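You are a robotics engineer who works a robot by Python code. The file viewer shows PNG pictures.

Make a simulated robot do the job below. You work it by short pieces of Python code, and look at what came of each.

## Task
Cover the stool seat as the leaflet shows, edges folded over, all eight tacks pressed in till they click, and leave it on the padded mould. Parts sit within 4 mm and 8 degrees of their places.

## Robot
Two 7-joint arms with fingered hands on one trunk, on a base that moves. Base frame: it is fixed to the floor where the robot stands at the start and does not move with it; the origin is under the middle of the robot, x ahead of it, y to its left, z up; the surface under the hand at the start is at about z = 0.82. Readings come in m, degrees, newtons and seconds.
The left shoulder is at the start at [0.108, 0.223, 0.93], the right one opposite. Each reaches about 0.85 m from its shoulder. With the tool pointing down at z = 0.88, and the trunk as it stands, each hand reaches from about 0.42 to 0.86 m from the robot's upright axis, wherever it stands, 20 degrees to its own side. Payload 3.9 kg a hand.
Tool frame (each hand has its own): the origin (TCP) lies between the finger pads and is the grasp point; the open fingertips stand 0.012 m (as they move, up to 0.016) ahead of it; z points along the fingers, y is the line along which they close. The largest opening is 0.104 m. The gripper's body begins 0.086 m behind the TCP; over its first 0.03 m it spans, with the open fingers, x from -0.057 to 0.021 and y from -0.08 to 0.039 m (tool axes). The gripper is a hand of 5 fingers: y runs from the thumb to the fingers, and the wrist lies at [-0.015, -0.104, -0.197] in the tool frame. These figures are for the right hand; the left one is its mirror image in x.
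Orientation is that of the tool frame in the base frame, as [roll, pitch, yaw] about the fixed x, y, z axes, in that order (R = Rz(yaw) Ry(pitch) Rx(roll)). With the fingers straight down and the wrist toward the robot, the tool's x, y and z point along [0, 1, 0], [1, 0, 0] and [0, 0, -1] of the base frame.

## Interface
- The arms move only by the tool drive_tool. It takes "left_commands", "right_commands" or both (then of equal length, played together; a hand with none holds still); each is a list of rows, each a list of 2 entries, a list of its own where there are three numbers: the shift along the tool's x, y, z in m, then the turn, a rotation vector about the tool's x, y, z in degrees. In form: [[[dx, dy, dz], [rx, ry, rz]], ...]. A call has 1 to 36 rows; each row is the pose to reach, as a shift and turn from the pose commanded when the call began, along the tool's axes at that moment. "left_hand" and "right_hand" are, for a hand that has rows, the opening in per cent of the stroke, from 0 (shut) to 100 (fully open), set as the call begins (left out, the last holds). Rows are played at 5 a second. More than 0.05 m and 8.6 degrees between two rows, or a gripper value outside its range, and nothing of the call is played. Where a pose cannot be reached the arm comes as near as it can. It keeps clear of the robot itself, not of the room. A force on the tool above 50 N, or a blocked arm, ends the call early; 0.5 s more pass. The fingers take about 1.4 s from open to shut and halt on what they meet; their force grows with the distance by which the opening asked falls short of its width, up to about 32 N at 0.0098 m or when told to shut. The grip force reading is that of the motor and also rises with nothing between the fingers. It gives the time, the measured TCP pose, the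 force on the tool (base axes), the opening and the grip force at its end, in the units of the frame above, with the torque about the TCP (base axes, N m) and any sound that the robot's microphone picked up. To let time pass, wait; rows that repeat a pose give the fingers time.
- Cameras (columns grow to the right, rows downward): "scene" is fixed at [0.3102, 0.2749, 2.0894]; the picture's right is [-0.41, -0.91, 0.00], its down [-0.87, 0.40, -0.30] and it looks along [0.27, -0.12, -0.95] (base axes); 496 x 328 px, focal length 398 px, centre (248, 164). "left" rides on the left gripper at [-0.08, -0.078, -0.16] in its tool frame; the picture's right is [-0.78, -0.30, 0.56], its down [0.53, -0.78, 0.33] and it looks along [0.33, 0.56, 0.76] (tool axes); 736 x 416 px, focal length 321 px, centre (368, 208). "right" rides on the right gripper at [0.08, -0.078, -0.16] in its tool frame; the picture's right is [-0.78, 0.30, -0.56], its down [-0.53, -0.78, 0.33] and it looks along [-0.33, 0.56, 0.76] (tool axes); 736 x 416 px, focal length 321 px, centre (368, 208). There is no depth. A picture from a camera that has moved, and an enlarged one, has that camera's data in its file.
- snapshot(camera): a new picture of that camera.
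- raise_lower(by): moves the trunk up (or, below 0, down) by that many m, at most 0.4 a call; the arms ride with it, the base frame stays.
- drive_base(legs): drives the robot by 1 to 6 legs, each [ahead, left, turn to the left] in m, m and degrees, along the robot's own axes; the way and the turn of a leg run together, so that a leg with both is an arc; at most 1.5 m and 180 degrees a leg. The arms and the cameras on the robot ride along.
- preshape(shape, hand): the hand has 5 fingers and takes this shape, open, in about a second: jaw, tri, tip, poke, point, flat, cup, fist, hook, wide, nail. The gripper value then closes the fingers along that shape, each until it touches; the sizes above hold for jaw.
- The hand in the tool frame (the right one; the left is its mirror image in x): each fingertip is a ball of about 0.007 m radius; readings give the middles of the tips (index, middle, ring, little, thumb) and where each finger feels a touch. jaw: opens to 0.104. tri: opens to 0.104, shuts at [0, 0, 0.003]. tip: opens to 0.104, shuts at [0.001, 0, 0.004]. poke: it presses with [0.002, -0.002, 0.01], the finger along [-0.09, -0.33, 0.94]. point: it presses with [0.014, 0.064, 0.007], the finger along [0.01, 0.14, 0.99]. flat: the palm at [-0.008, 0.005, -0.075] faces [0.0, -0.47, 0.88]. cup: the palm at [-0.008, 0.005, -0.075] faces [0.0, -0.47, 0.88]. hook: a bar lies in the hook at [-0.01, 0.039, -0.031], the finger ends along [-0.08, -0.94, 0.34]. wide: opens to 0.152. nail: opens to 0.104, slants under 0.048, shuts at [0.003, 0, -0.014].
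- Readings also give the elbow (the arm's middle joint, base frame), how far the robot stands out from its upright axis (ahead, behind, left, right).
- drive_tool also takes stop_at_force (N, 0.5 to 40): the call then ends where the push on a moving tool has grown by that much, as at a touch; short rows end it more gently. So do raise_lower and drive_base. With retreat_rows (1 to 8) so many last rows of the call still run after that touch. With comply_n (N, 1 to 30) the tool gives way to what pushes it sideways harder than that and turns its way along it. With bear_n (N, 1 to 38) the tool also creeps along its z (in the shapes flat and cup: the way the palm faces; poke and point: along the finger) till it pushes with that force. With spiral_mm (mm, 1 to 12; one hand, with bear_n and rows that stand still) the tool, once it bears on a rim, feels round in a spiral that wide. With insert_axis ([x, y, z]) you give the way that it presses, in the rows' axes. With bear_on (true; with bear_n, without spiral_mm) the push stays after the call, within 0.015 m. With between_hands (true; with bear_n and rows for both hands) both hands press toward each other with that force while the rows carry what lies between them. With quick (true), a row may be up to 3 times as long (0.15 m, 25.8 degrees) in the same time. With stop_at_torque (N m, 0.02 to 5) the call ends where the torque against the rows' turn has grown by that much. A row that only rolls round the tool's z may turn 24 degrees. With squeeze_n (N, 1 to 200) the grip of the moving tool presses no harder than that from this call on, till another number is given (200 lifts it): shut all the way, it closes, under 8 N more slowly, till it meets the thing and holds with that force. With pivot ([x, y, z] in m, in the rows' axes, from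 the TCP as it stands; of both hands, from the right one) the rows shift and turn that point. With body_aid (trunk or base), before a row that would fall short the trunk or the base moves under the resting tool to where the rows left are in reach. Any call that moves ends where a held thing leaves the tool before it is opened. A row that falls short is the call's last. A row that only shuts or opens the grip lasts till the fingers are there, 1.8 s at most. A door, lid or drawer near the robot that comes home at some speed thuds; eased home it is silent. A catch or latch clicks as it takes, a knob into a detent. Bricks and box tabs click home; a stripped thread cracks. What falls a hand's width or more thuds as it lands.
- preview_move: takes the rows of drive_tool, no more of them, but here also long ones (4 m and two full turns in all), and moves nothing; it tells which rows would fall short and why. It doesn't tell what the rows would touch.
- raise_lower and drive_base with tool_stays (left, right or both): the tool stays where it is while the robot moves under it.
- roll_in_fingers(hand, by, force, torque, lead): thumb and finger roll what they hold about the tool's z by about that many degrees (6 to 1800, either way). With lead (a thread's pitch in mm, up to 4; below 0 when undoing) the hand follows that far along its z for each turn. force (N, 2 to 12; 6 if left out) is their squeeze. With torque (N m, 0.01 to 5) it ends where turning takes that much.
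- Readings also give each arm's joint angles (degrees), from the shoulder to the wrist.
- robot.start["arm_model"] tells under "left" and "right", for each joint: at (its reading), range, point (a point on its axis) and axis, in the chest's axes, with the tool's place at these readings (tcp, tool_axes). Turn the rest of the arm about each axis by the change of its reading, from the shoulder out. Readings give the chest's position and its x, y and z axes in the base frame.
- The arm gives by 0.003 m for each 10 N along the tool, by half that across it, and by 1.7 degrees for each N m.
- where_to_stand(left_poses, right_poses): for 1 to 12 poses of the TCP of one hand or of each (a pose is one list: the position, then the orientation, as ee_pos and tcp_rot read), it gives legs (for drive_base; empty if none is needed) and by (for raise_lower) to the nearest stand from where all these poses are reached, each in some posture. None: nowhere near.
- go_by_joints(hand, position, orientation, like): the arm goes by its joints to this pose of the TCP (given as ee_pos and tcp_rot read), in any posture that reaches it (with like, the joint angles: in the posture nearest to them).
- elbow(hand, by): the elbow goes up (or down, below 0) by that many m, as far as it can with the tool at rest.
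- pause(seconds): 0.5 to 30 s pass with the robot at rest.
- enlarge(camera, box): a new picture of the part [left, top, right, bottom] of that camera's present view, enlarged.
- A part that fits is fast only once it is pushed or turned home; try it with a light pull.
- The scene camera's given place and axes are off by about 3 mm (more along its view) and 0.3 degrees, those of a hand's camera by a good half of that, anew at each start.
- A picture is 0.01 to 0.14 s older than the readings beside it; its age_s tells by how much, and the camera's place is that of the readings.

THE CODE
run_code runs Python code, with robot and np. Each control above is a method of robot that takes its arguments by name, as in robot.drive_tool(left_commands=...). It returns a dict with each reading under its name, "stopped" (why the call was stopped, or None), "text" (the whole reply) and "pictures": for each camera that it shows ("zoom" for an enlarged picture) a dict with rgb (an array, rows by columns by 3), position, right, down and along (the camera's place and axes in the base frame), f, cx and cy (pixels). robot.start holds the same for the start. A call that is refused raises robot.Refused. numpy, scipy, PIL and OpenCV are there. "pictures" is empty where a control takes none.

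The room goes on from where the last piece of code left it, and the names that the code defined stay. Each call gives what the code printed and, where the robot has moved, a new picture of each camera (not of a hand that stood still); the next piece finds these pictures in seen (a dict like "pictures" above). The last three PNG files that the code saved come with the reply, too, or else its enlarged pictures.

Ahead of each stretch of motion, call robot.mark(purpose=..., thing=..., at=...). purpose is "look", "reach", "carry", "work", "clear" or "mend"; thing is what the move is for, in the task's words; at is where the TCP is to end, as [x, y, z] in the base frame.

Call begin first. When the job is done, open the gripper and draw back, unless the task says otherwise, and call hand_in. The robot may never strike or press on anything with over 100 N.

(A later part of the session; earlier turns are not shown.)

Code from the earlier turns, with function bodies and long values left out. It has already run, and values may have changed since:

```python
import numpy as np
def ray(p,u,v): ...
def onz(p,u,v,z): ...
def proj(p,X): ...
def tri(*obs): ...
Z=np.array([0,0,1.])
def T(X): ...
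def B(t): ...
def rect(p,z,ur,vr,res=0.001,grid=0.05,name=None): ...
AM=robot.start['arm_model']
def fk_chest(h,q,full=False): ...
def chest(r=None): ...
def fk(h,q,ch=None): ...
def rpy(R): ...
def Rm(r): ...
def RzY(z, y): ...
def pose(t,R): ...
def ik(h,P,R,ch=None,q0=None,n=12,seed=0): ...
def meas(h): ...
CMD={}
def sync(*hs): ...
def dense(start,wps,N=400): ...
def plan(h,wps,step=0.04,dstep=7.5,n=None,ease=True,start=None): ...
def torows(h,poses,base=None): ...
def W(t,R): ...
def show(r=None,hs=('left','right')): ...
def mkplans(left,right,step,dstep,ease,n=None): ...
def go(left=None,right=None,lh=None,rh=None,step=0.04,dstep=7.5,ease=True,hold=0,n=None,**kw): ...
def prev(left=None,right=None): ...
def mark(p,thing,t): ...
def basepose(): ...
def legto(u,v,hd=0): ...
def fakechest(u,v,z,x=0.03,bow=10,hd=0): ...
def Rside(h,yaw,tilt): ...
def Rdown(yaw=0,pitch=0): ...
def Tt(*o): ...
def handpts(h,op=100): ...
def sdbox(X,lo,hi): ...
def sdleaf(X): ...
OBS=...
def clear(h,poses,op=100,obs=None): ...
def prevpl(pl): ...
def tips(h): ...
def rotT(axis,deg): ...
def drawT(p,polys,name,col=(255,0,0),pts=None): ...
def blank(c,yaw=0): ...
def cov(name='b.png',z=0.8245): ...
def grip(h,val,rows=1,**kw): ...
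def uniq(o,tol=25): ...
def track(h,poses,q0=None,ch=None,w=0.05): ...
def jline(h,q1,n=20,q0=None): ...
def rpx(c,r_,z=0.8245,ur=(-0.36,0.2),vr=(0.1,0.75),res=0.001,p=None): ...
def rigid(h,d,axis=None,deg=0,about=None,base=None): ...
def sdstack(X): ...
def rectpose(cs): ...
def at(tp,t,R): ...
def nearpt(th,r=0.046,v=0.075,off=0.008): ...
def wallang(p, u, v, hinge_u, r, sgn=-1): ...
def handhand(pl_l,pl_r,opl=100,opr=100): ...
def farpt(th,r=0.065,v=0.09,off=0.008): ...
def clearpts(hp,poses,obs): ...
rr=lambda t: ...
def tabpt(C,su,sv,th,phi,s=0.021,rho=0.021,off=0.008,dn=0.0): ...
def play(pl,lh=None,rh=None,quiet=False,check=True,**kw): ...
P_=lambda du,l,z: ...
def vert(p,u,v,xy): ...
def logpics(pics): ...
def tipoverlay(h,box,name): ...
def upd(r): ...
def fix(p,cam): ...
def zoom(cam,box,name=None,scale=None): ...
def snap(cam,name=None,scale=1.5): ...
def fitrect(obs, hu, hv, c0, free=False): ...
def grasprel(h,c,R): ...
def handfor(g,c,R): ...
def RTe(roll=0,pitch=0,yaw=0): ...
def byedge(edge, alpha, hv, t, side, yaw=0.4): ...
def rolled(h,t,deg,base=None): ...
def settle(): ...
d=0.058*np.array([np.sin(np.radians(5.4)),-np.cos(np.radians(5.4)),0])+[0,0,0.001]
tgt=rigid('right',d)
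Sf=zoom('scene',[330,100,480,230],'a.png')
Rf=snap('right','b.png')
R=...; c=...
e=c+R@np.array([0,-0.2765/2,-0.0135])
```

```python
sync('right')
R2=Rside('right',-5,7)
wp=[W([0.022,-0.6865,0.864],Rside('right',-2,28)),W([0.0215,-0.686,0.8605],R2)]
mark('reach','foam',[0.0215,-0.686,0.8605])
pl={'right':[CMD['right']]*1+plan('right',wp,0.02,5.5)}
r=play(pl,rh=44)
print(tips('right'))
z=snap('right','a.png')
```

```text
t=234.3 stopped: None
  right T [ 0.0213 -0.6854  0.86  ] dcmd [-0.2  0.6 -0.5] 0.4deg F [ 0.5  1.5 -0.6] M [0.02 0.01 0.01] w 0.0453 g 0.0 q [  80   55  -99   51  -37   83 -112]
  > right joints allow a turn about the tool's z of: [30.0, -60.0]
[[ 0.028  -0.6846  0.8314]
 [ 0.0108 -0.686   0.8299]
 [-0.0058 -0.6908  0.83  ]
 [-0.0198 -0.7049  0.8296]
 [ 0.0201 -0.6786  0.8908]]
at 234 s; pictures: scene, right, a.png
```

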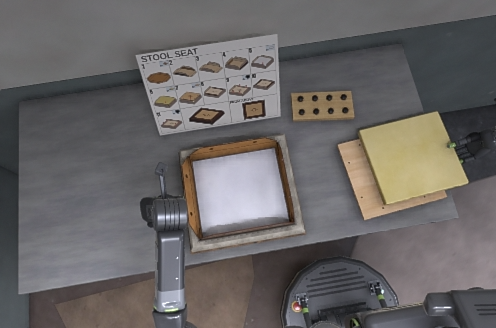

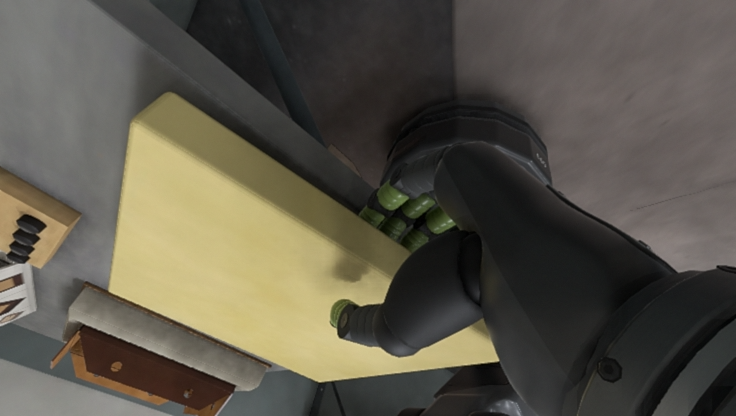

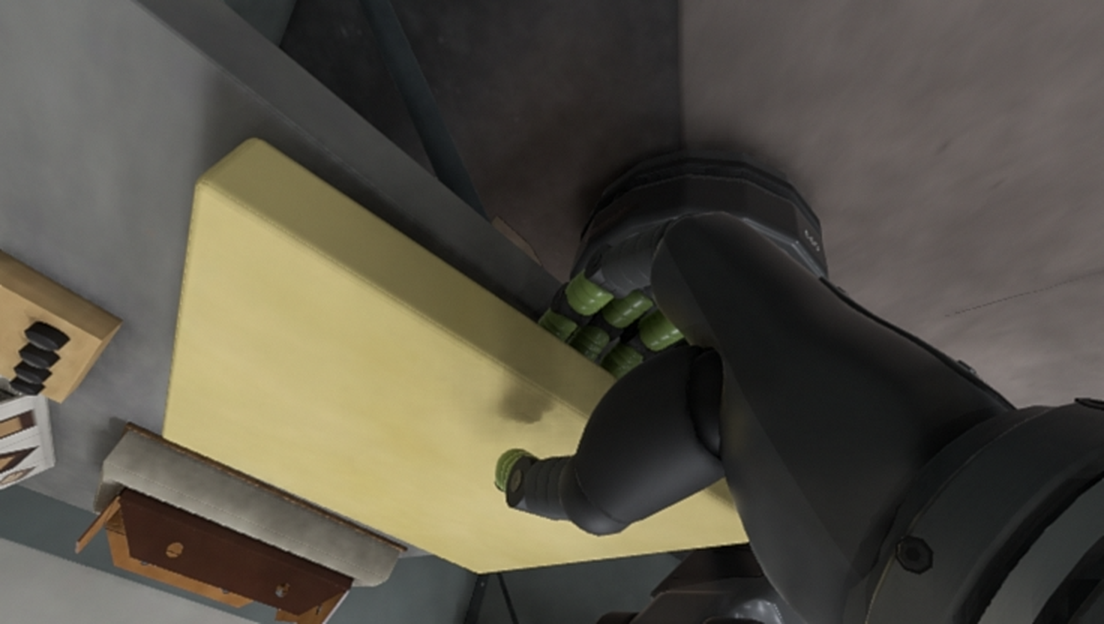

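```python
r=grip('right',0,rows=2,squeeze_n=24)
print(tips('right'))
z=snap('right','a.png')
```

```text
t=236.7 stopped: None
  right T [ 0.0215 -0.6858  0.86  ] dcmd [-0.   0.2 -0.5] 0.4deg F [-0.4  0.9  1.4] M [ 0.11 -0.15  0.  ] w 0.0194 g 23.9 q [  80   55  -98   51  -37   83 -112]
  > left_mean force: [-0.04, -0.05, -0.02]
  > right_mean force: [0.19, 0.15, 0.21]
  > right_touch: [[0.0055, 0.0128, 0.0036], [-0.0091, 0.0122, 0.0039], [-0.028, 0.0124, -0.0008], [-0.0424, 0.0127, -0.0122], [0.0007, -0.0145, 0.0044]]
  > right joints allow a turn about the tool's z of: [30.0, -60.0]
[[ 0.0266 -0.6831  0.8433]
 [ 0.0109 -0.6847  0.8422]
 [-0.0059 -0.6904  0.8423]
 [-0.0205 -0.7038  0.8436]
 [ 0.0216 -0.68    0.8793]]
at 237 s; pictures: scene, right, a.png
```

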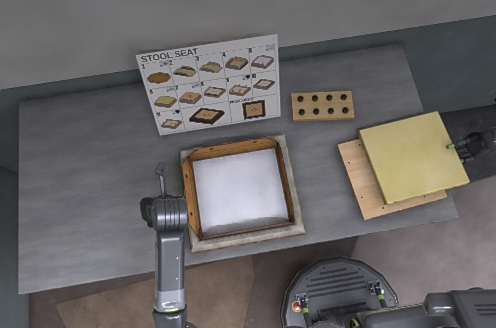

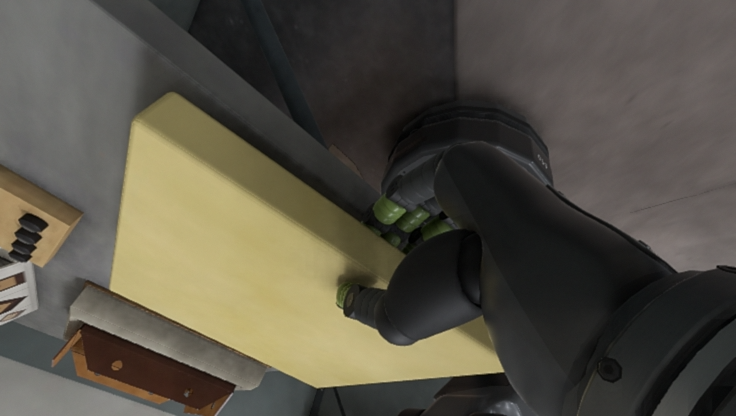

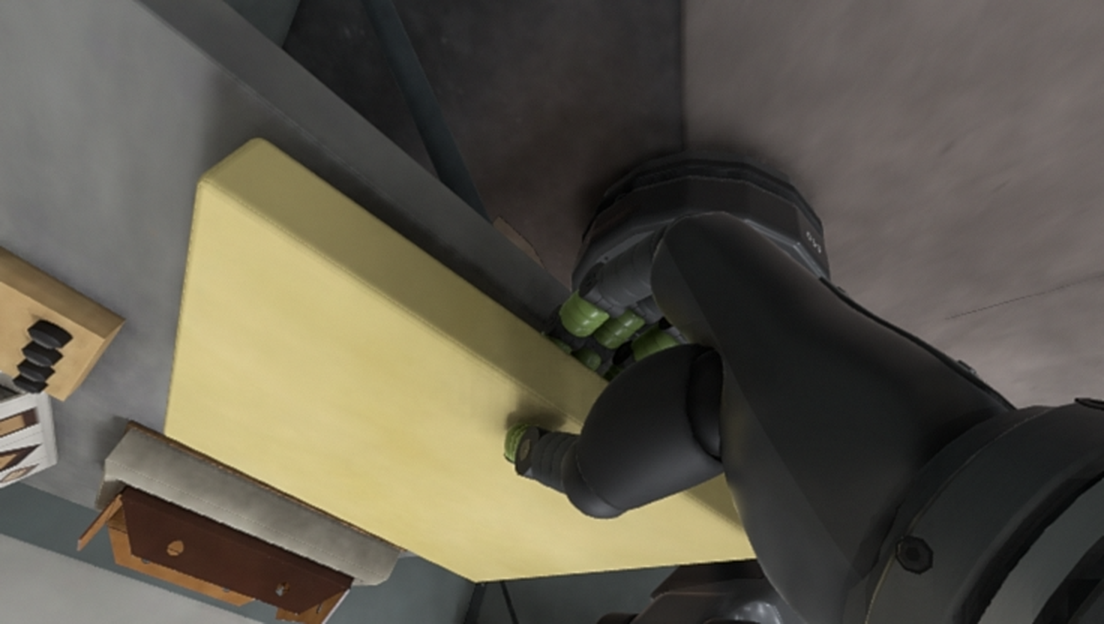

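```python
sync('right')
wp=[W([0.0215,-0.686,0.90],R2),W([0.018,-0.665,0.97],Rside('right',-3,7)),W([0.012,-0.60,1.02],Rside('right',0,9))]
mark('carry','foam',[0.012,-0.60,1.02])
r=go(right=wp,step=0.025)
Sf=zoom('scene',[280,80,460,220],'a.png')
Rf=snap('right','b.png')
```

```text
t=239.1 stopped: None
  right T [ 0.0116 -0.5991  1.0192] dcmd [-0.4  0.9 -0.8] 0.3deg F [-0.4 -0.3 -0.9] M [-0.14 -0.02 -0.01] w 0.0185 g 24.1 q [100  64 -97  82 -44  77 -77]
  > right_touch: [[0.0056, 0.0127, 0.004], [-0.0111, 0.0113, 0.004], [-0.0267, 0.0107, -0.0008], [-0.042, 0.0099, -0.0133], [0.0007, -0.0156, 0.0026]]
  > right joints allow a turn about the tool's z of: [60.0, -80.0]
at 239 s; pictures: scene, right, a.png, b.png
```

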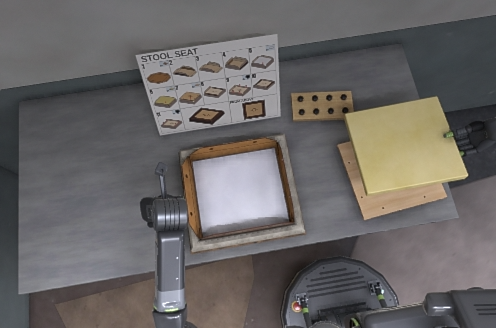

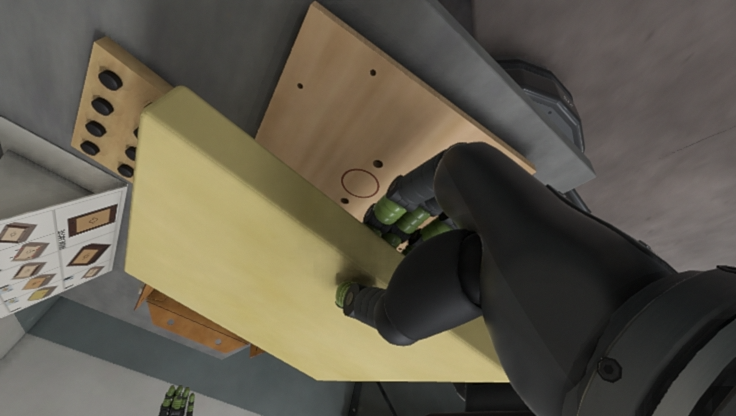

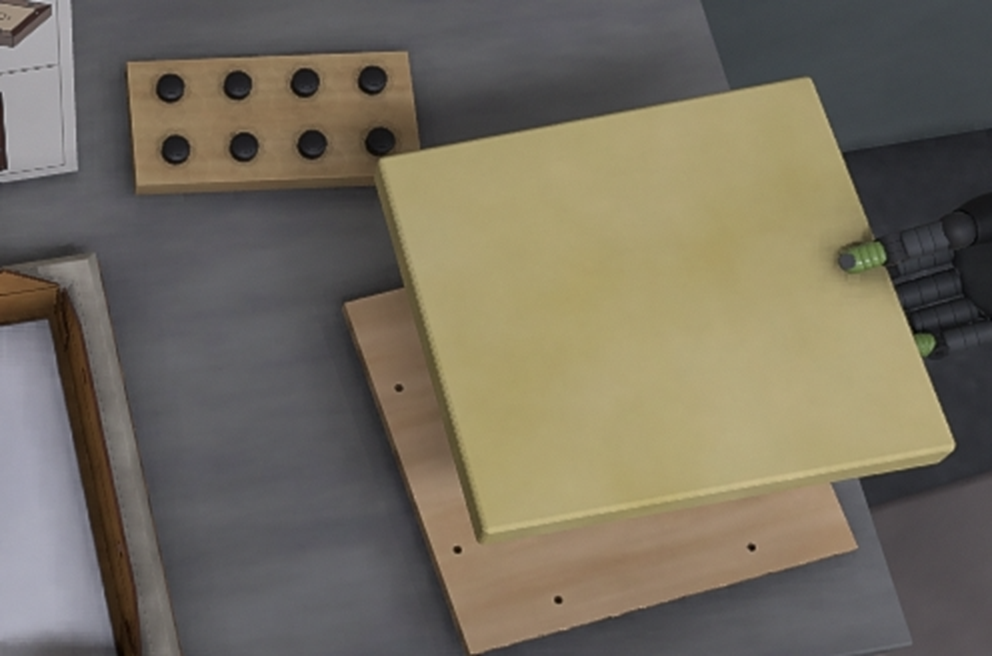

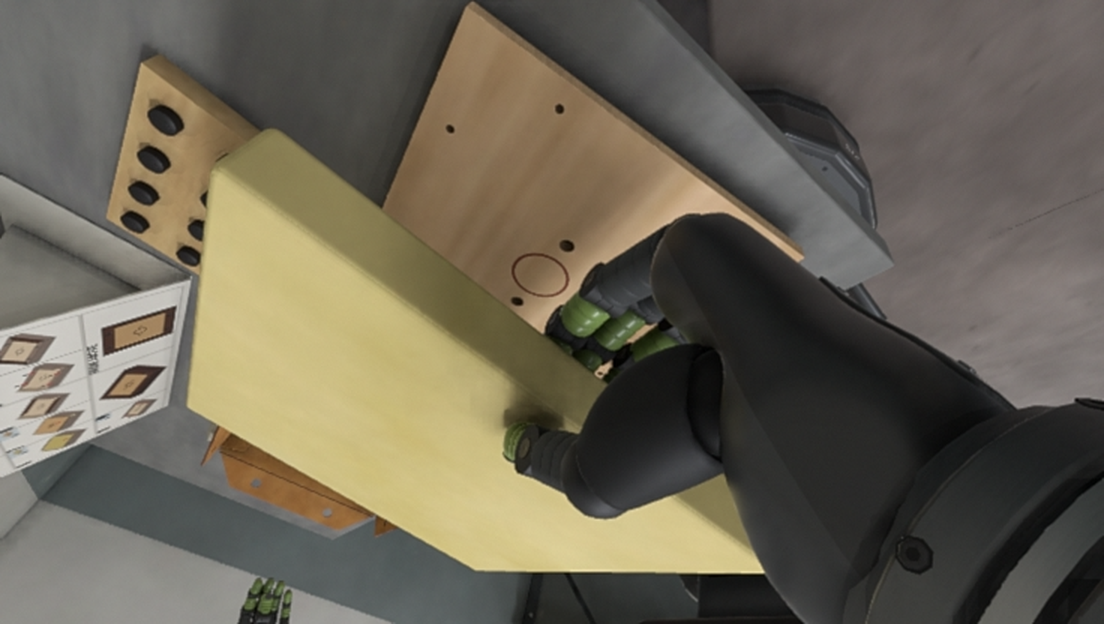

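```python
obs=[(Sf,812,76,(1,-1)),(Sf,379,157,(1,1)),(Sf,484,533,(-1,1)),(Sf,958,444,(-1,-1)),(Rf,210,165,(1,-1)),(Rf,272,124,(1,-1,-0.027)),(Rf,187,408,(1,1)),(Rf,475,571,(-1,1))]
c,R=fitrect(obs,0.2545/2,0.2765/2,[0.012,-0.47,1.02])
c2,R2_=fitrect(obs,0.2545/2,0.2765/2,[0.012,-0.47,1.02],free=True)
gF=grasprel('right',c,R);print(gF[0])
for s in [(1,1),(-1,1),(1,-1),(-1,-1)]: print(s,c+R@np.array([s[0]*0.127,s[1]*0.138,-0.027]))
zb=zoom('right',[240,0,560,200],'a.png')
```

```text
centre [ 0.0162 -0.4783  1.0251] rpy [-5.71  5.6  -0.79] res [-0.2  1.3 -1.2  2.2 -0.2  0.6  0.8  3.  -2.4 -0.   0.1 -1.4 -2.5 -2.1  1.2  1.5] []
centre [ 0.0168 -0.4789  1.0249] rpy [-5.54  5.32 -0.61] res [ 0.2  1.8 -0.3  2.9  0.4 -1.2  0.1  0.7 -1.8  0.6  0.5 -0.9 -1.7 -0.4  0.3 -0. ] [0.1257 0.1381]
[-0.0024 -0.1197 -0.0181]
(1, 1) [ 0.1405 -0.3454  0.9723]
(-1, 1) [-0.1123 -0.3419  0.9971]
(1, -1) [ 0.1394 -0.62    0.9996]
(-1, -1) [-0.1133 -0.6165  1.0244]
at 239 s; pictures: a.png
```

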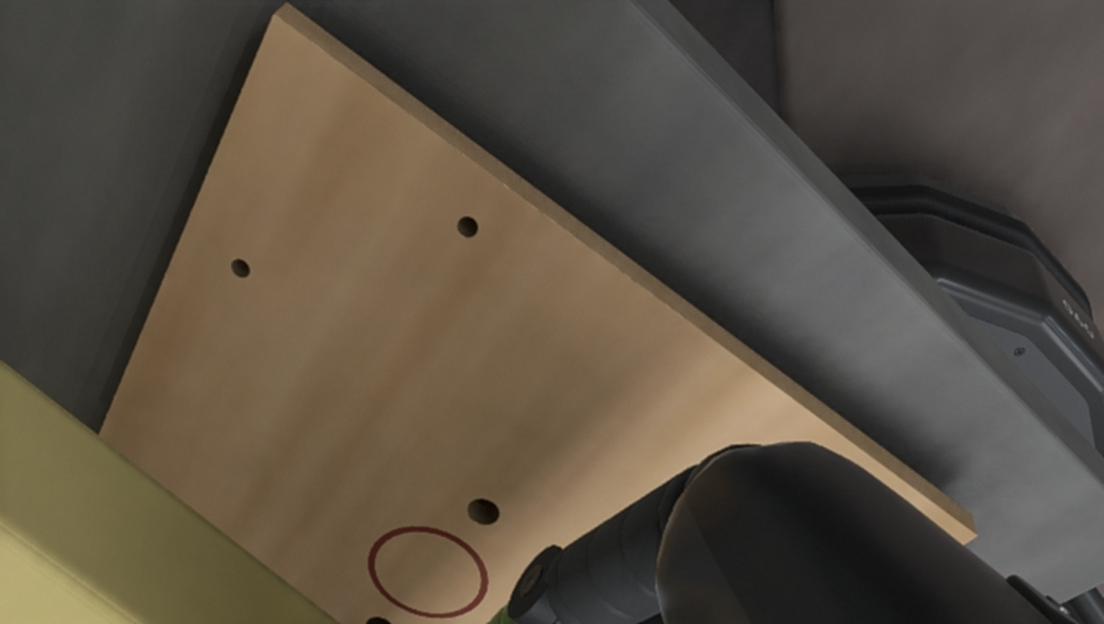

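```python
Zb0=zb
hvF=0.2765/2
def fp(edge,al,yaw=0.3): 
    c_,R_=byedge(edge,al,hvF,0.027,+1,yaw); return handfor(gF,c_,R_)
wp=[fp([0.005,-0.15,0.985],8),fp([0,0.06,0.975],13),fp([-0.0005,0.112,0.945],18),fp([-0.0005,0.120,0.905],21)]
pl={'right':plan('right',wp,0.035,6)}
prevpl(pl);clear('right',pl['right'],20,{k:OBS[k] for k in('mould','leaflet','box')})
print([T(w[0]) for w in wp])
print([np.round(q) for _,q in track('right',pl['right'])][-1])
pl2={'right':pl['right']+[fp([-0.0005,0.128,0.843],25)]};prevpl(pl2)
handhand([CMD['left']],pl['right'],50,20)
```

```text
every row is in reach
right 16 {'mould': (0.0992, 15, [-0.046, 0.04, -0.035]), 'leaflet': (0.2688, 15, [0.01, 0.04, -0.035]), 'box': (0.0508, 15, [-0.046, 0.04, -0.035])}
[array([ 0.0039, -0.4042,  1.0297]), array([-0.0011, -0.1893,  1.0417]), array([-0.0016, -0.1306,  1.0332]), array([-0.0016, -0.1176,  1.0057])]
[104.  -3. -97.  68. -70.  59. -25.]
every row is in reach
hand-hand (0.268, 15, [-0.0, -0.033, 0.003], [0.0, -0.017, 0.003])
at 239 s; pictures: scene
```

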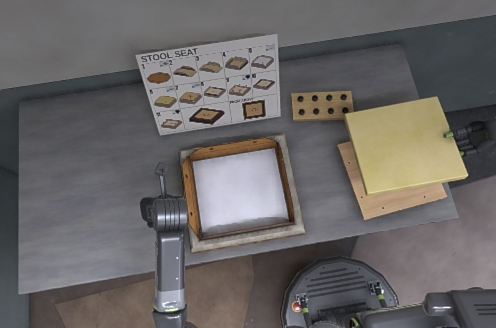

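```python
wp=[fp([0.005,-0.15,0.985],8),fp([0,0.06,0.975],13),fp([-0.0005,0.108,0.95],18),fp([-0.0005,0.118,0.922],20)]
mark('carry','foam',T(wp[-1][0]))
r=go(right=wp,step=0.035,dstep=6)
Sf=zoom('scene',[170,115,330,255],'a.png')
Rf=snap('right','b.png');Lf=snap('left','c.png')
```

```text
t=243.5 stopped: None
  right T [-0.0025 -0.1207  1.0162] dcmd [-0.9  0.7 -2.4] 0.4deg F [-0.1 -0.4 -0.2] M [-0.11 -0.02  0.01] w 0.0191 g 23.8 q [ 110   -1 -103   73  -63   53  -26]
  > right_touch: [[0.0071, 0.0117, 0.0032], [-0.0109, 0.0119, 0.0017], [-0.0275, 0.0105, -0.0012], [-0.0423, 0.0114, -0.012], [-0.0011, -0.0168, 0.003]]
  > right joints allow a turn about the tool's z of: [360.0, -80.0]
at 243 s; pictures: scene, right, a.png, b.png, c.png
```

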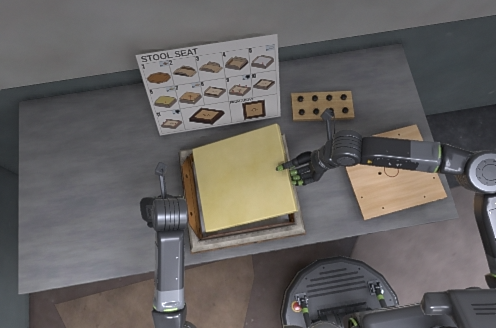

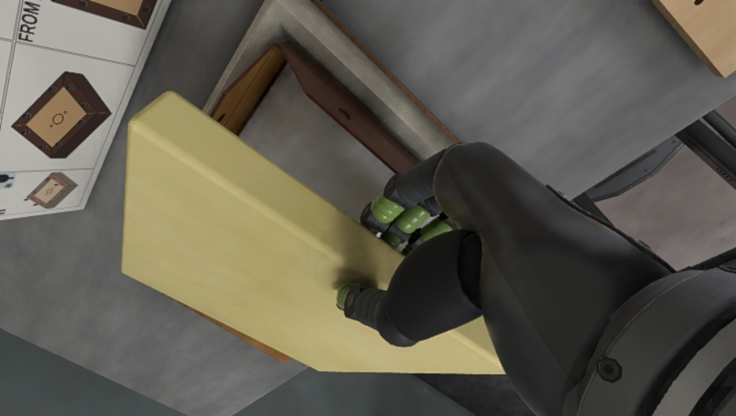

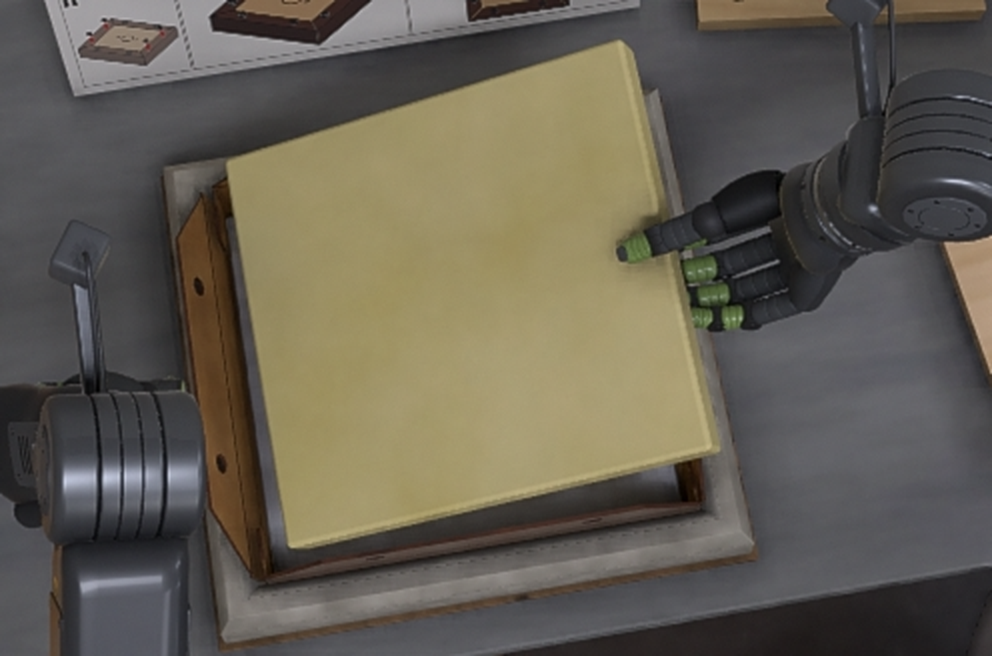

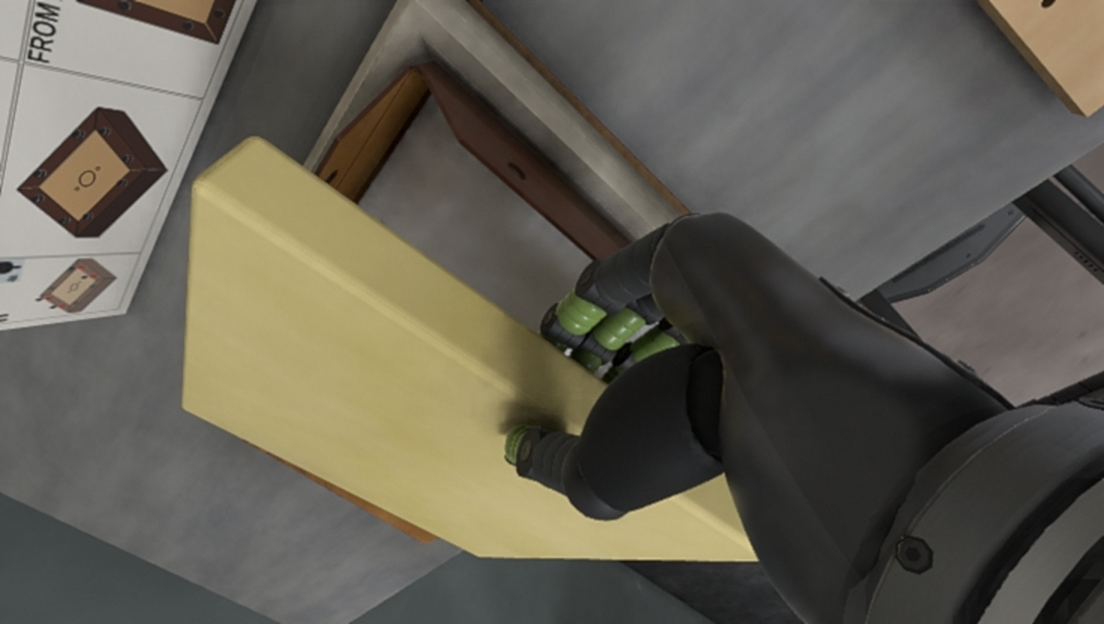

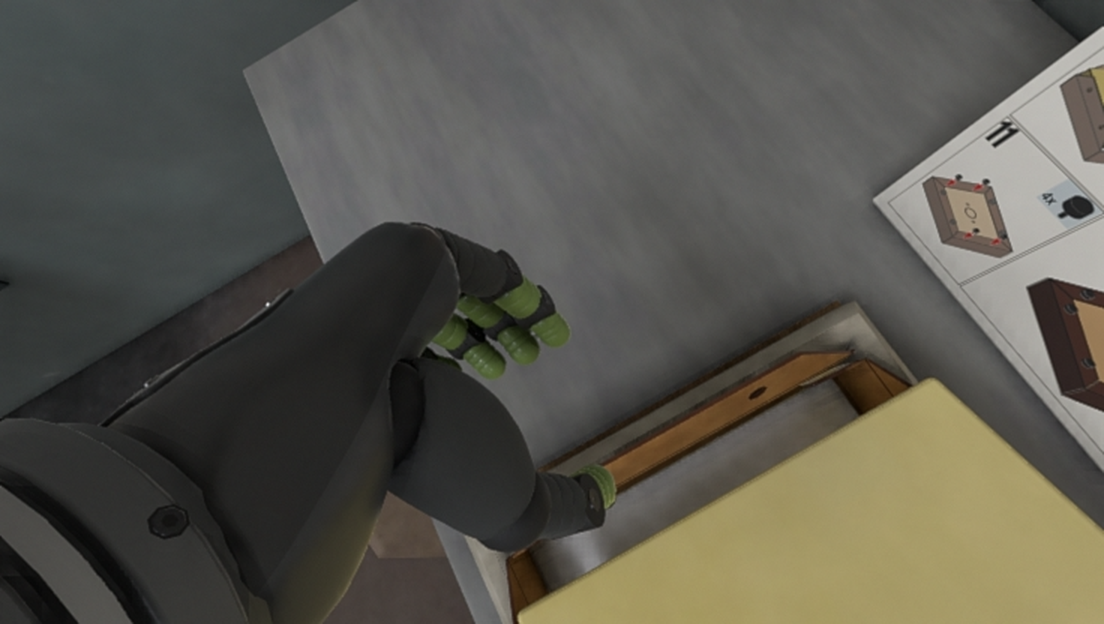

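```python
obs=[(Sf,622,39,(1,-1)),(Sf,226,160,(1,1)),(Sf,289,548,(-1,1)),(Sf,711,449,(-1,-1)),(Rf,191,183,(1,-1)),(Rf,255,133,(1,-1,-0.027)),(Rf,182,408,(1,1)),(Rf,481,558,(-1,1)),(Lf,933,376,(1,1)),(Lf,515,613,(-1,1))]
c,R=fitrect(obs,0.2545/2,0.2765/2,[0,0,0.99])
c2,R2_=fitrect(obs,0.2545/2,0.2765/2,[0,0,0.99],free=True)
c3,R3_=fitrect(obs[4:],0.2545/2,0.2765/2,[0,0,0.99])
for s in [(1,1),(-1,1),(1,-1),(-1,-1)]: print(s,c+R@np.array([s[0]*0.127,s[1]*0.138,-0.027]))
print(grasprel('right',c,R)[0])
```

```text
centre [-0.0016 -0.003   0.9914] rpy [-21.78  -2.98   1.03] res [ 0.   1.9 -2.   2.4 -3.3  3.1  0.1  3.8 -3.  -1.2 -0.5 -2.9 -2.5 -2.6  0.2 -1.5  0.6  1.4 -1.9  1.8] []
centre [-0.0009 -0.0032  0.992 ] rpy [-21.56  -2.98   1.17] res [-0.3  2.7 -1.7  3.3 -2.8  0.6 -0.3  0.9 -2.1 -0.2  0.2 -1.9 -1.8 -0.6 -1.5 -1.4  0.2  2.5  0.3  2.3] [0.1255 0.1376]
centre [-0.0027 -0.002   0.9908] rpy [-21.64  -3.19   0.94] res [-1.1  0.6  1.  -1.1 -2.2 -1.2  0.1 -1.4 -0.8  0.8 -3.2  0.4] []
(1, 1) [0.127  0.1175 0.9218]
(-1, 1) [-0.1266  0.1129  0.9086]
(1, -1) [ 0.1263 -0.1389  1.0241]
(-1, -1) [-0.1273 -0.1434  1.0109]
[-0.0017 -0.1185 -0.0205]
at 243 s; pictures: none, as the robot has not moved
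```

```python
gF=grasprel('right',np.array([-0.002,-0.0025,0.991]),R)
sync('right')
wp=[fp([-0.0005,0.120,0.90],23),fp([-0.0005,0.124,0.865],24.5),fp([-0.0005,0.126,0.845],25)]
pl={'right':plan('right',wp,0.015,3)}
clear('right',pl['right'],20,{k:OBS[k] for k in('mould','leaflet','box')})
mark('carry','foam',T(wp[-1][0]))
r=play(pl)
Sf=zoom('scene',[170,115,330,255],'a.png')
Rf=snap('right','b.png');Lf=snap('left','c.png')
```

```text
right 6 {'mould': (0.0578, 5, [-0.046, 0.04, -0.035]), 'leaflet': (0.2474, 5, [0.01, 0.04, -0.035]), 'box': (0.0078, 5, [-0.046, 0.04, -0.035])}
t=245.2 stopped: None
  right T [-0.     -0.1056  0.96  ] dcmd [ 0.6 -1.2  0.2] 0.4deg F [ 0.2 -0.1 -0.5] M [-0.07  0.02  0.03] w 0.0191 g 24.2 q [ 98  -6 -95  65 -75  61 -24]
  > right_touch: [[0.0068, 0.0126, 0.0044], [-0.0105, 0.0119, 0.0032], [-0.0264, 0.0109, -0.0012], [-0.0421, 0.0106, -0.0125], [-0.0001, -0.0152, 0.0032]]
  > right joints allow a turn about the tool's z of: [50.0, -80.0]
at 245 s; pictures: scene, right, a.png, b.png, c.png
```

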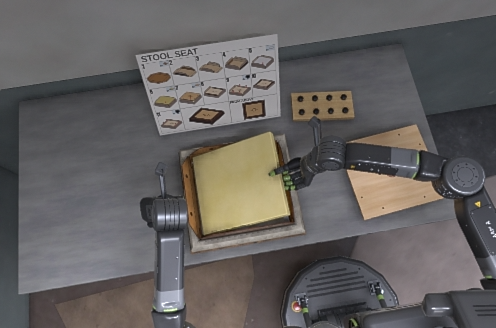

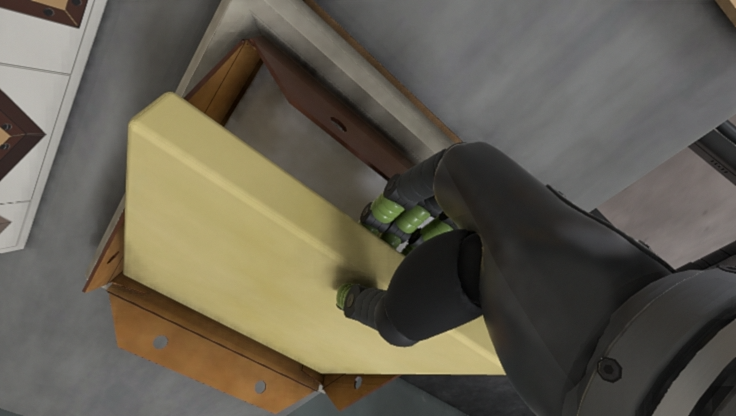

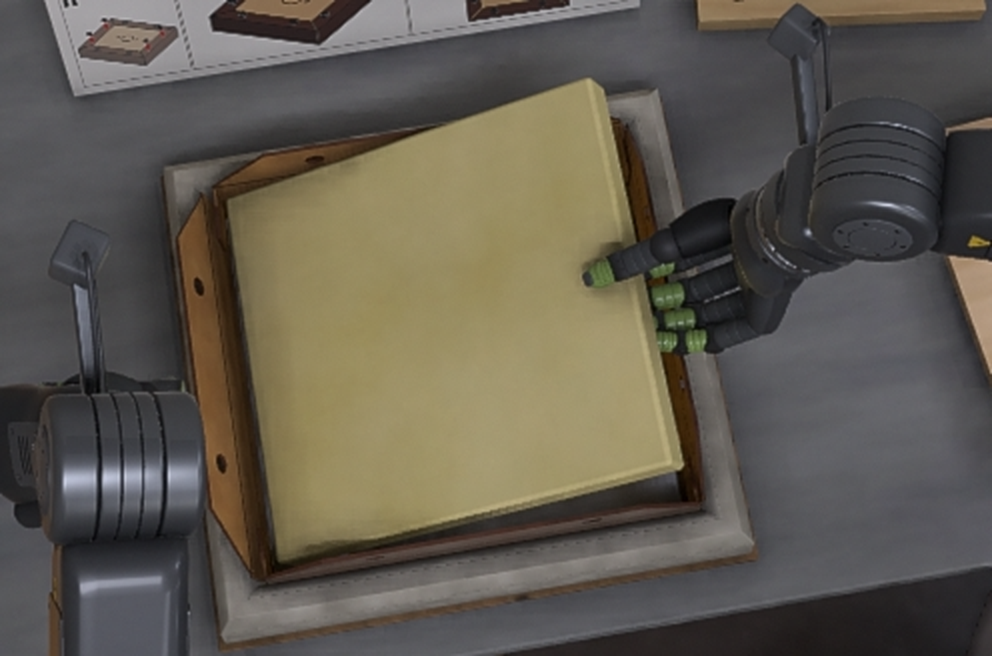

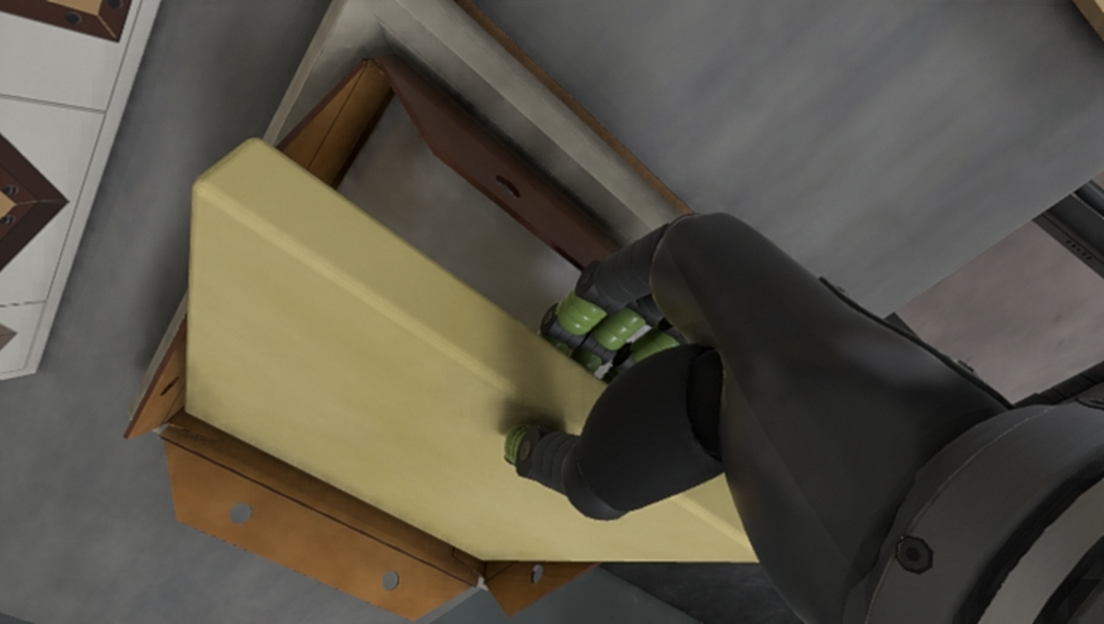

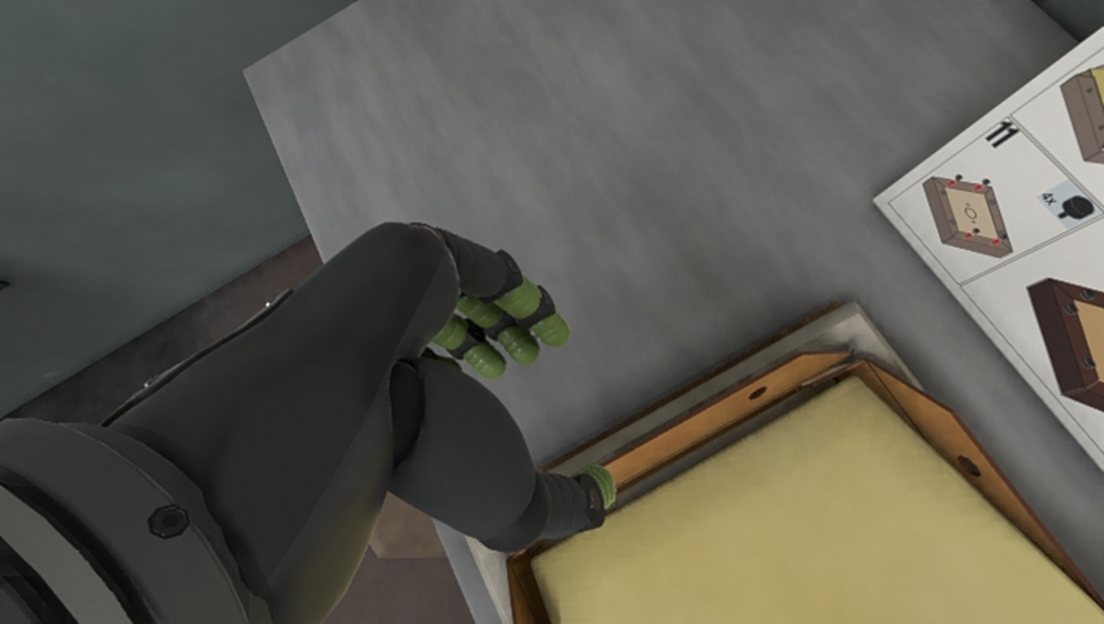

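```python
obs=[(Sf,590,76,(1,-1)),(Sf,227,199,(1,1)),(Sf,279,562,(-1,1)),(Sf,674,466,(-1,-1)),(Rf,191,183,(1,-1)),(Rf,255,135,(1,-1,-0.027)),(Rf,185,411,(1,1)),(Rf,484,560,(-1,1)),(Lf,855,373,(1,1)),(Lf,528,560,(-1,1))]
c,R=fitrect(obs,0.1260,0.138,[0,0,0.93])
for s in [(1,1),(-1,1),(1,-1),(-1,-1)]: print(s,c+R@np.array([s[0]*0.127,s[1]*0.138,-0.027]),c+R@np.array([s[0]*0.127,s[1]*0.138,0]))
print(tips('right'))
z=zoom('left',[490,190,640,300],'a.png');z=zoom('left',[310,320,460,416],'b.png')
```

```text
centre [0.0007 0.0101 0.927 ] rpy [-24.52   0.2    0.63] res [ 0.6  3.7 -1.5  3.6 -1.5  3.1 -1.2  0.7 -2.3 -0.3 -0.3 -2.3 -3.2 -0.8 -2.9 -0.9 -0.6  3.6  1.   2.4] []
(1, 1) [0.1262 0.1258 0.8447] [0.1261 0.137  0.8693]
(-1, 1) [-0.1278  0.123   0.8456] [-0.1279  0.1342  0.8702]
(1, -1) [ 0.1293 -0.1253  0.9593] [ 0.1293 -0.1141  0.9838]
(-1, -1) [-0.1247 -0.1281  0.9602] [-0.1247 -0.1169  0.9847]
[[ 0.0078 -0.1096  0.9447]
 [-0.0099 -0.1093  0.9433]
 [-0.0282 -0.113   0.9445]
 [-0.0411 -0.1251  0.9501]
 [-0.0001 -0.0931  0.9773]]
at 245 s; pictures: a.png, b.png
```

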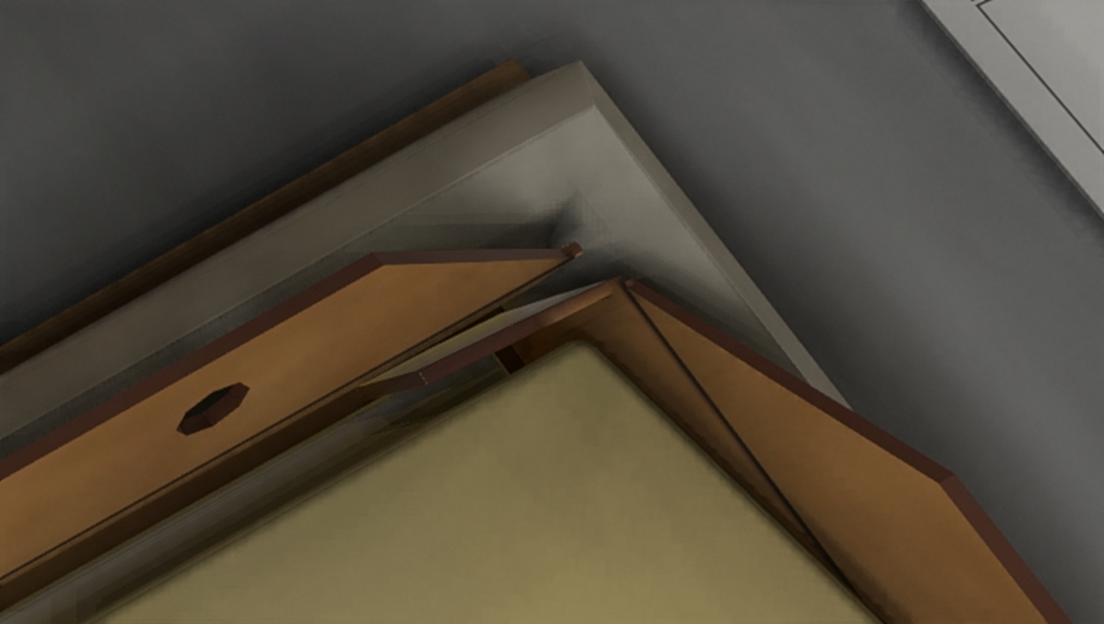

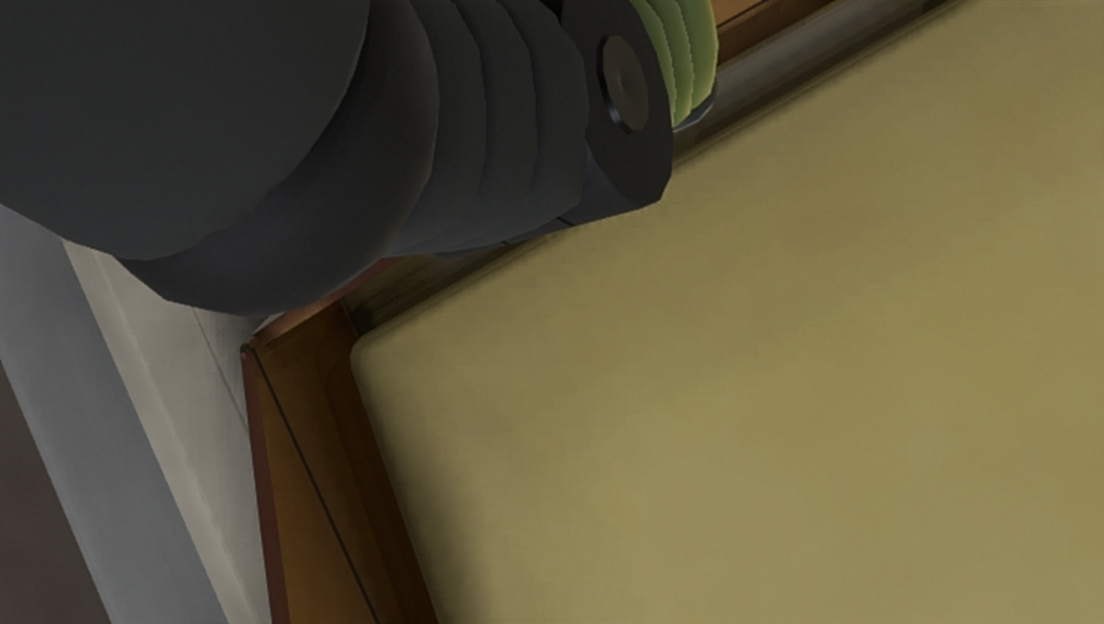

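```python
z=zoom('right',[220,20,440,200],'a.png')
zs=zoom('scene',[255,125,315,235],'b.png')
```

```text
at 245 s; pictures: a.png, b.png
```

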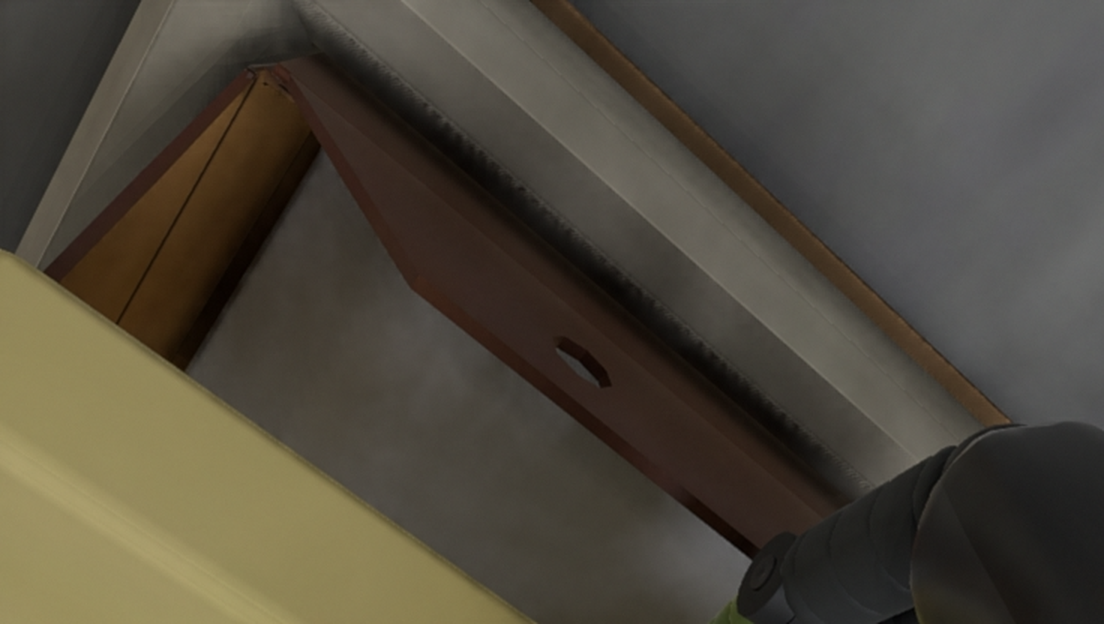

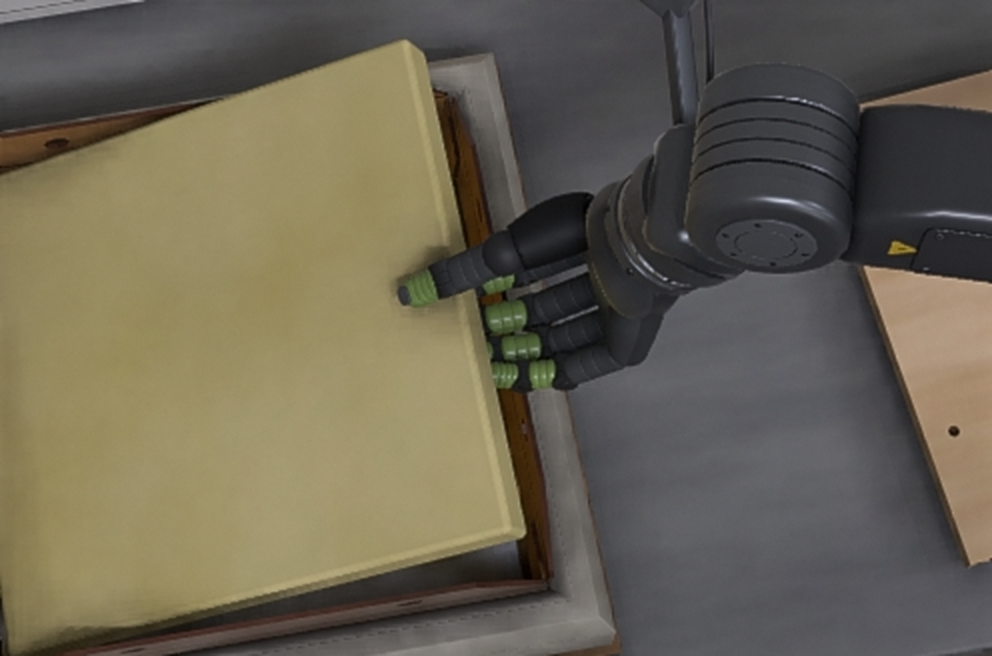

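```python
print('top far corner',T(onz(z,413,284,0.922)),T(onz(z,750,552,0.922)))
print('crease',T(onz(z,283,68,0.883)),T(onz(z,500,243,0.883)),T(onz(z,800,492,0.883)))
print('hole',T(onz(z,583,361,0.904)))
print('scene top',T(onz(zs,547,525,0.922)),T(onz(zs,470,130,0.922)))
print('far crease',T(onz(z,253,78,0.883)),T(onz(z,120,318,0.883)))
print('rim outer',T(onz(z,560,165,0.871)),T(onz(z,470,85,0.871)))
```

```text
top far corner [ 0.0861 -0.1412  0.922 ] [ 0.013  -0.1418  0.922 ]
crease [ 0.1267 -0.1434  0.883 ] [ 0.0797 -0.1447  0.883 ] [ 0.001  -0.1455  0.883 ]
hole [ 0.0558 -0.1438  0.904 ]
scene top [-0.1117 -0.1433  0.922 ] [ 0.0996 -0.1451  0.922 ]
far crease [ 0.13   -0.1385  0.883 ] [ 0.1292 -0.0823  0.883 ]
rim outer [ 0.0796 -0.1609  0.871 ] [ 0.1009 -0.1608  0.871 ]
at 245 s; pictures: none, as the robot has not moved
```

```python
sync('right')
P0,R0=CMD['right']; t0=np.degrees(np.arcsin(-(R0[:,2]@Z)));print('tilt',t0)
def tp(v,z,t):
    al=np.degrees(np.arcsin((z+0.007-0.842)/0.2585));D=np.radians(t-al)
    y=0.039/np.cos(D)/2-0.001
    return at([-0.002,y,0.004],[-0.001,v,z],rotT([1,0,0],-(t-t0))@R0)
wp=[tp(-0.1085,0.931,38),tp(-0.110,0.9235,41),tp(-0.121,0.918,46),tp(-0.121,0.906,52),tp(-0.119,0.896,56)]
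print([T(w[0]) for w in wp])
pl={'right':plan('right',wp,0.008,3)}
prevpl(pl);clear('right',pl['right'],35,{k:OBS[k] for k in('mould','leaflet')})
mark('carry','foam',T(wp[-1][0]))
r=play(pl,rh=0,squeeze_n=5,stop_at_force=12)
print(tips('right'))
Sf=zoom('scene',[170,115,330,255],'a.png')
Rf=snap('right','b.png');Lf=snap('left','c.png')
```

```text
tilt 26.98559561459247
[array([ 0.0003, -0.0997,  0.9487]), array([ 0.0002, -0.0999,  0.9412]), array([ 0.0002, -0.1087,  0.9355]), array([ 0.0001, -0.1052,  0.9234]), array([ 0.    , -0.1001,  0.9135])]
right hand would fall short: row 9, 10, 11, 12 (row 9: joint 2 at its end (1 is at the shoulder); short by 0.008 m and 4.0 degrees; no clear posture reaches the last pose from here; it does with the base 0.071 m ahead and 0.071 to the left; it does with the tool turned by [8.0, -11.0, -6.0] degrees about the base axes; with body_aid the robot looks for a place from which the rows are in reach)
right 12 {'mould': (0.018, 11, [-0.011, 0.025, 0.004]), 'leaflet': (0.2374, 11, [0.009, 0.039, -0.025])}
Traceback (most recent call last):
  File "code132", line 12, in <module>
    r=play(pl,rh=0,squeeze_n=5,stop_at_force=12)
  File "code72", line 8, in play
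    if 'fall short' in t: raise RuntimeError(t)
                          ^^^^^^^^^^^^^^^^^^^^^
RuntimeError: right hand would fall short: row 9, 10, 11, 12 (row 9: joint 2 at its end (1 is at the shoulder); short by 0.008 m and 4.0 degrees; no clear posture reaches the last pose from here; it does with the base 0.071 m ahead and 0.071 to the left; it does with the tool turned by [8.0, -11.0, -6.0] degrees about the base axes; with body_aid the robot looks for a place from which the rows are in reach)
right fingertips at the last pose, as now bent (base frame): [[0.574, 0.064, 0.902], [0.556, 0.068, 0.902], [0.539, 0.07, 0.905], [0.524, 0.066, 0.915], [0.573, 0.095, 0.923]]
at 245 s; pictures: scene
```

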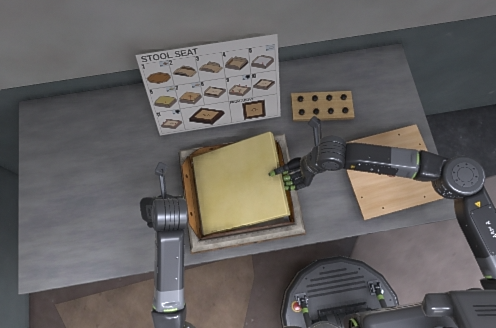

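```python
print(AM['right']['range'])
def tp(v,z,t,yaw=0):
    al=np.degrees(np.arcsin((z+0.007-0.842)/0.2585));D=np.radians(t-al)
    y=0.039/np.cos(D)/2-0.001
    return at([-0.002,y,0.004],[-0.001,v,z],rotT([0,0,1],-yaw)@rotT([1,0,0],-(t-t0))@R0)
for Y in (8,14,20):
    wp=[tp(-0.1085,0.931,35,Y*.25),tp(-0.110,0.9235,39,Y*.4),tp(-0.121,0.918,44,Y*.6),tp(-0.121,0.906,50,Y*.8),tp(-0.119,0.896,55,Y)]
    pl={'right':plan('right',wp,0.008,3)}
    print(Y);prevpl(pl);print([np.round(q) for _,q in track('right',pl['right'])][-1])
```

```text
[[-66.0, 170.0], [-23.0, 147.0], [-147.0, 147.0], [2.0, 144.0], [-164.0, 164.0], [-115.0, 115.0], [-172.0, 172.0]]
8
right hand would fall short: row 9, 10, 11, 12 (row 9: joint 2 at its end (1 is at the shoulder); short by 0.006 m and 2.0 degrees; no clear posture reaches the last pose from here; it does with the base 0.071 m ahead and 0.071 to the left; it does with the tool turned by [7.0, -12.0, -6.0] degrees about the base axes; with body_aid the robot looks for a place from which the rows are in reach)
[ 93. -23. -90.  43. -92.  86. -18.]
14
right hand would fall short: row 9, 10, 11, 12 (row 9: joint 2 at its end (1 is at the shoulder); short by 0.006 m and 3.0 degrees; no clear posture reaches the last pose from here; it does with the base 0.071 m ahead and 0.071 to the left; it does with the tool turned by [13.0, -7.0, 0.0] degrees about the base axes; with body_aid the robot looks for a place from which the rows are in reach)
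[ 93. -23. -90.  43. -92.  86. -12.]
20
right hand would fall short: row 10, 11, 12, 13 (row 10: joint 2 at its end (1 is at the shoulder); short by 0.007 m and 4.0 degrees; no clear posture reaches the last pose from here; it does with the base 0.071 m ahead and 0.071 to the left; it does with the tool turned by [13.0, -8.0, 0.0] degrees about the base axes; with body_aid the robot looks for a place from which the rows are in reach)
[ 93. -23. -90.  43. -92.  86.  -6.]
at 245 s; pictures: scene
```

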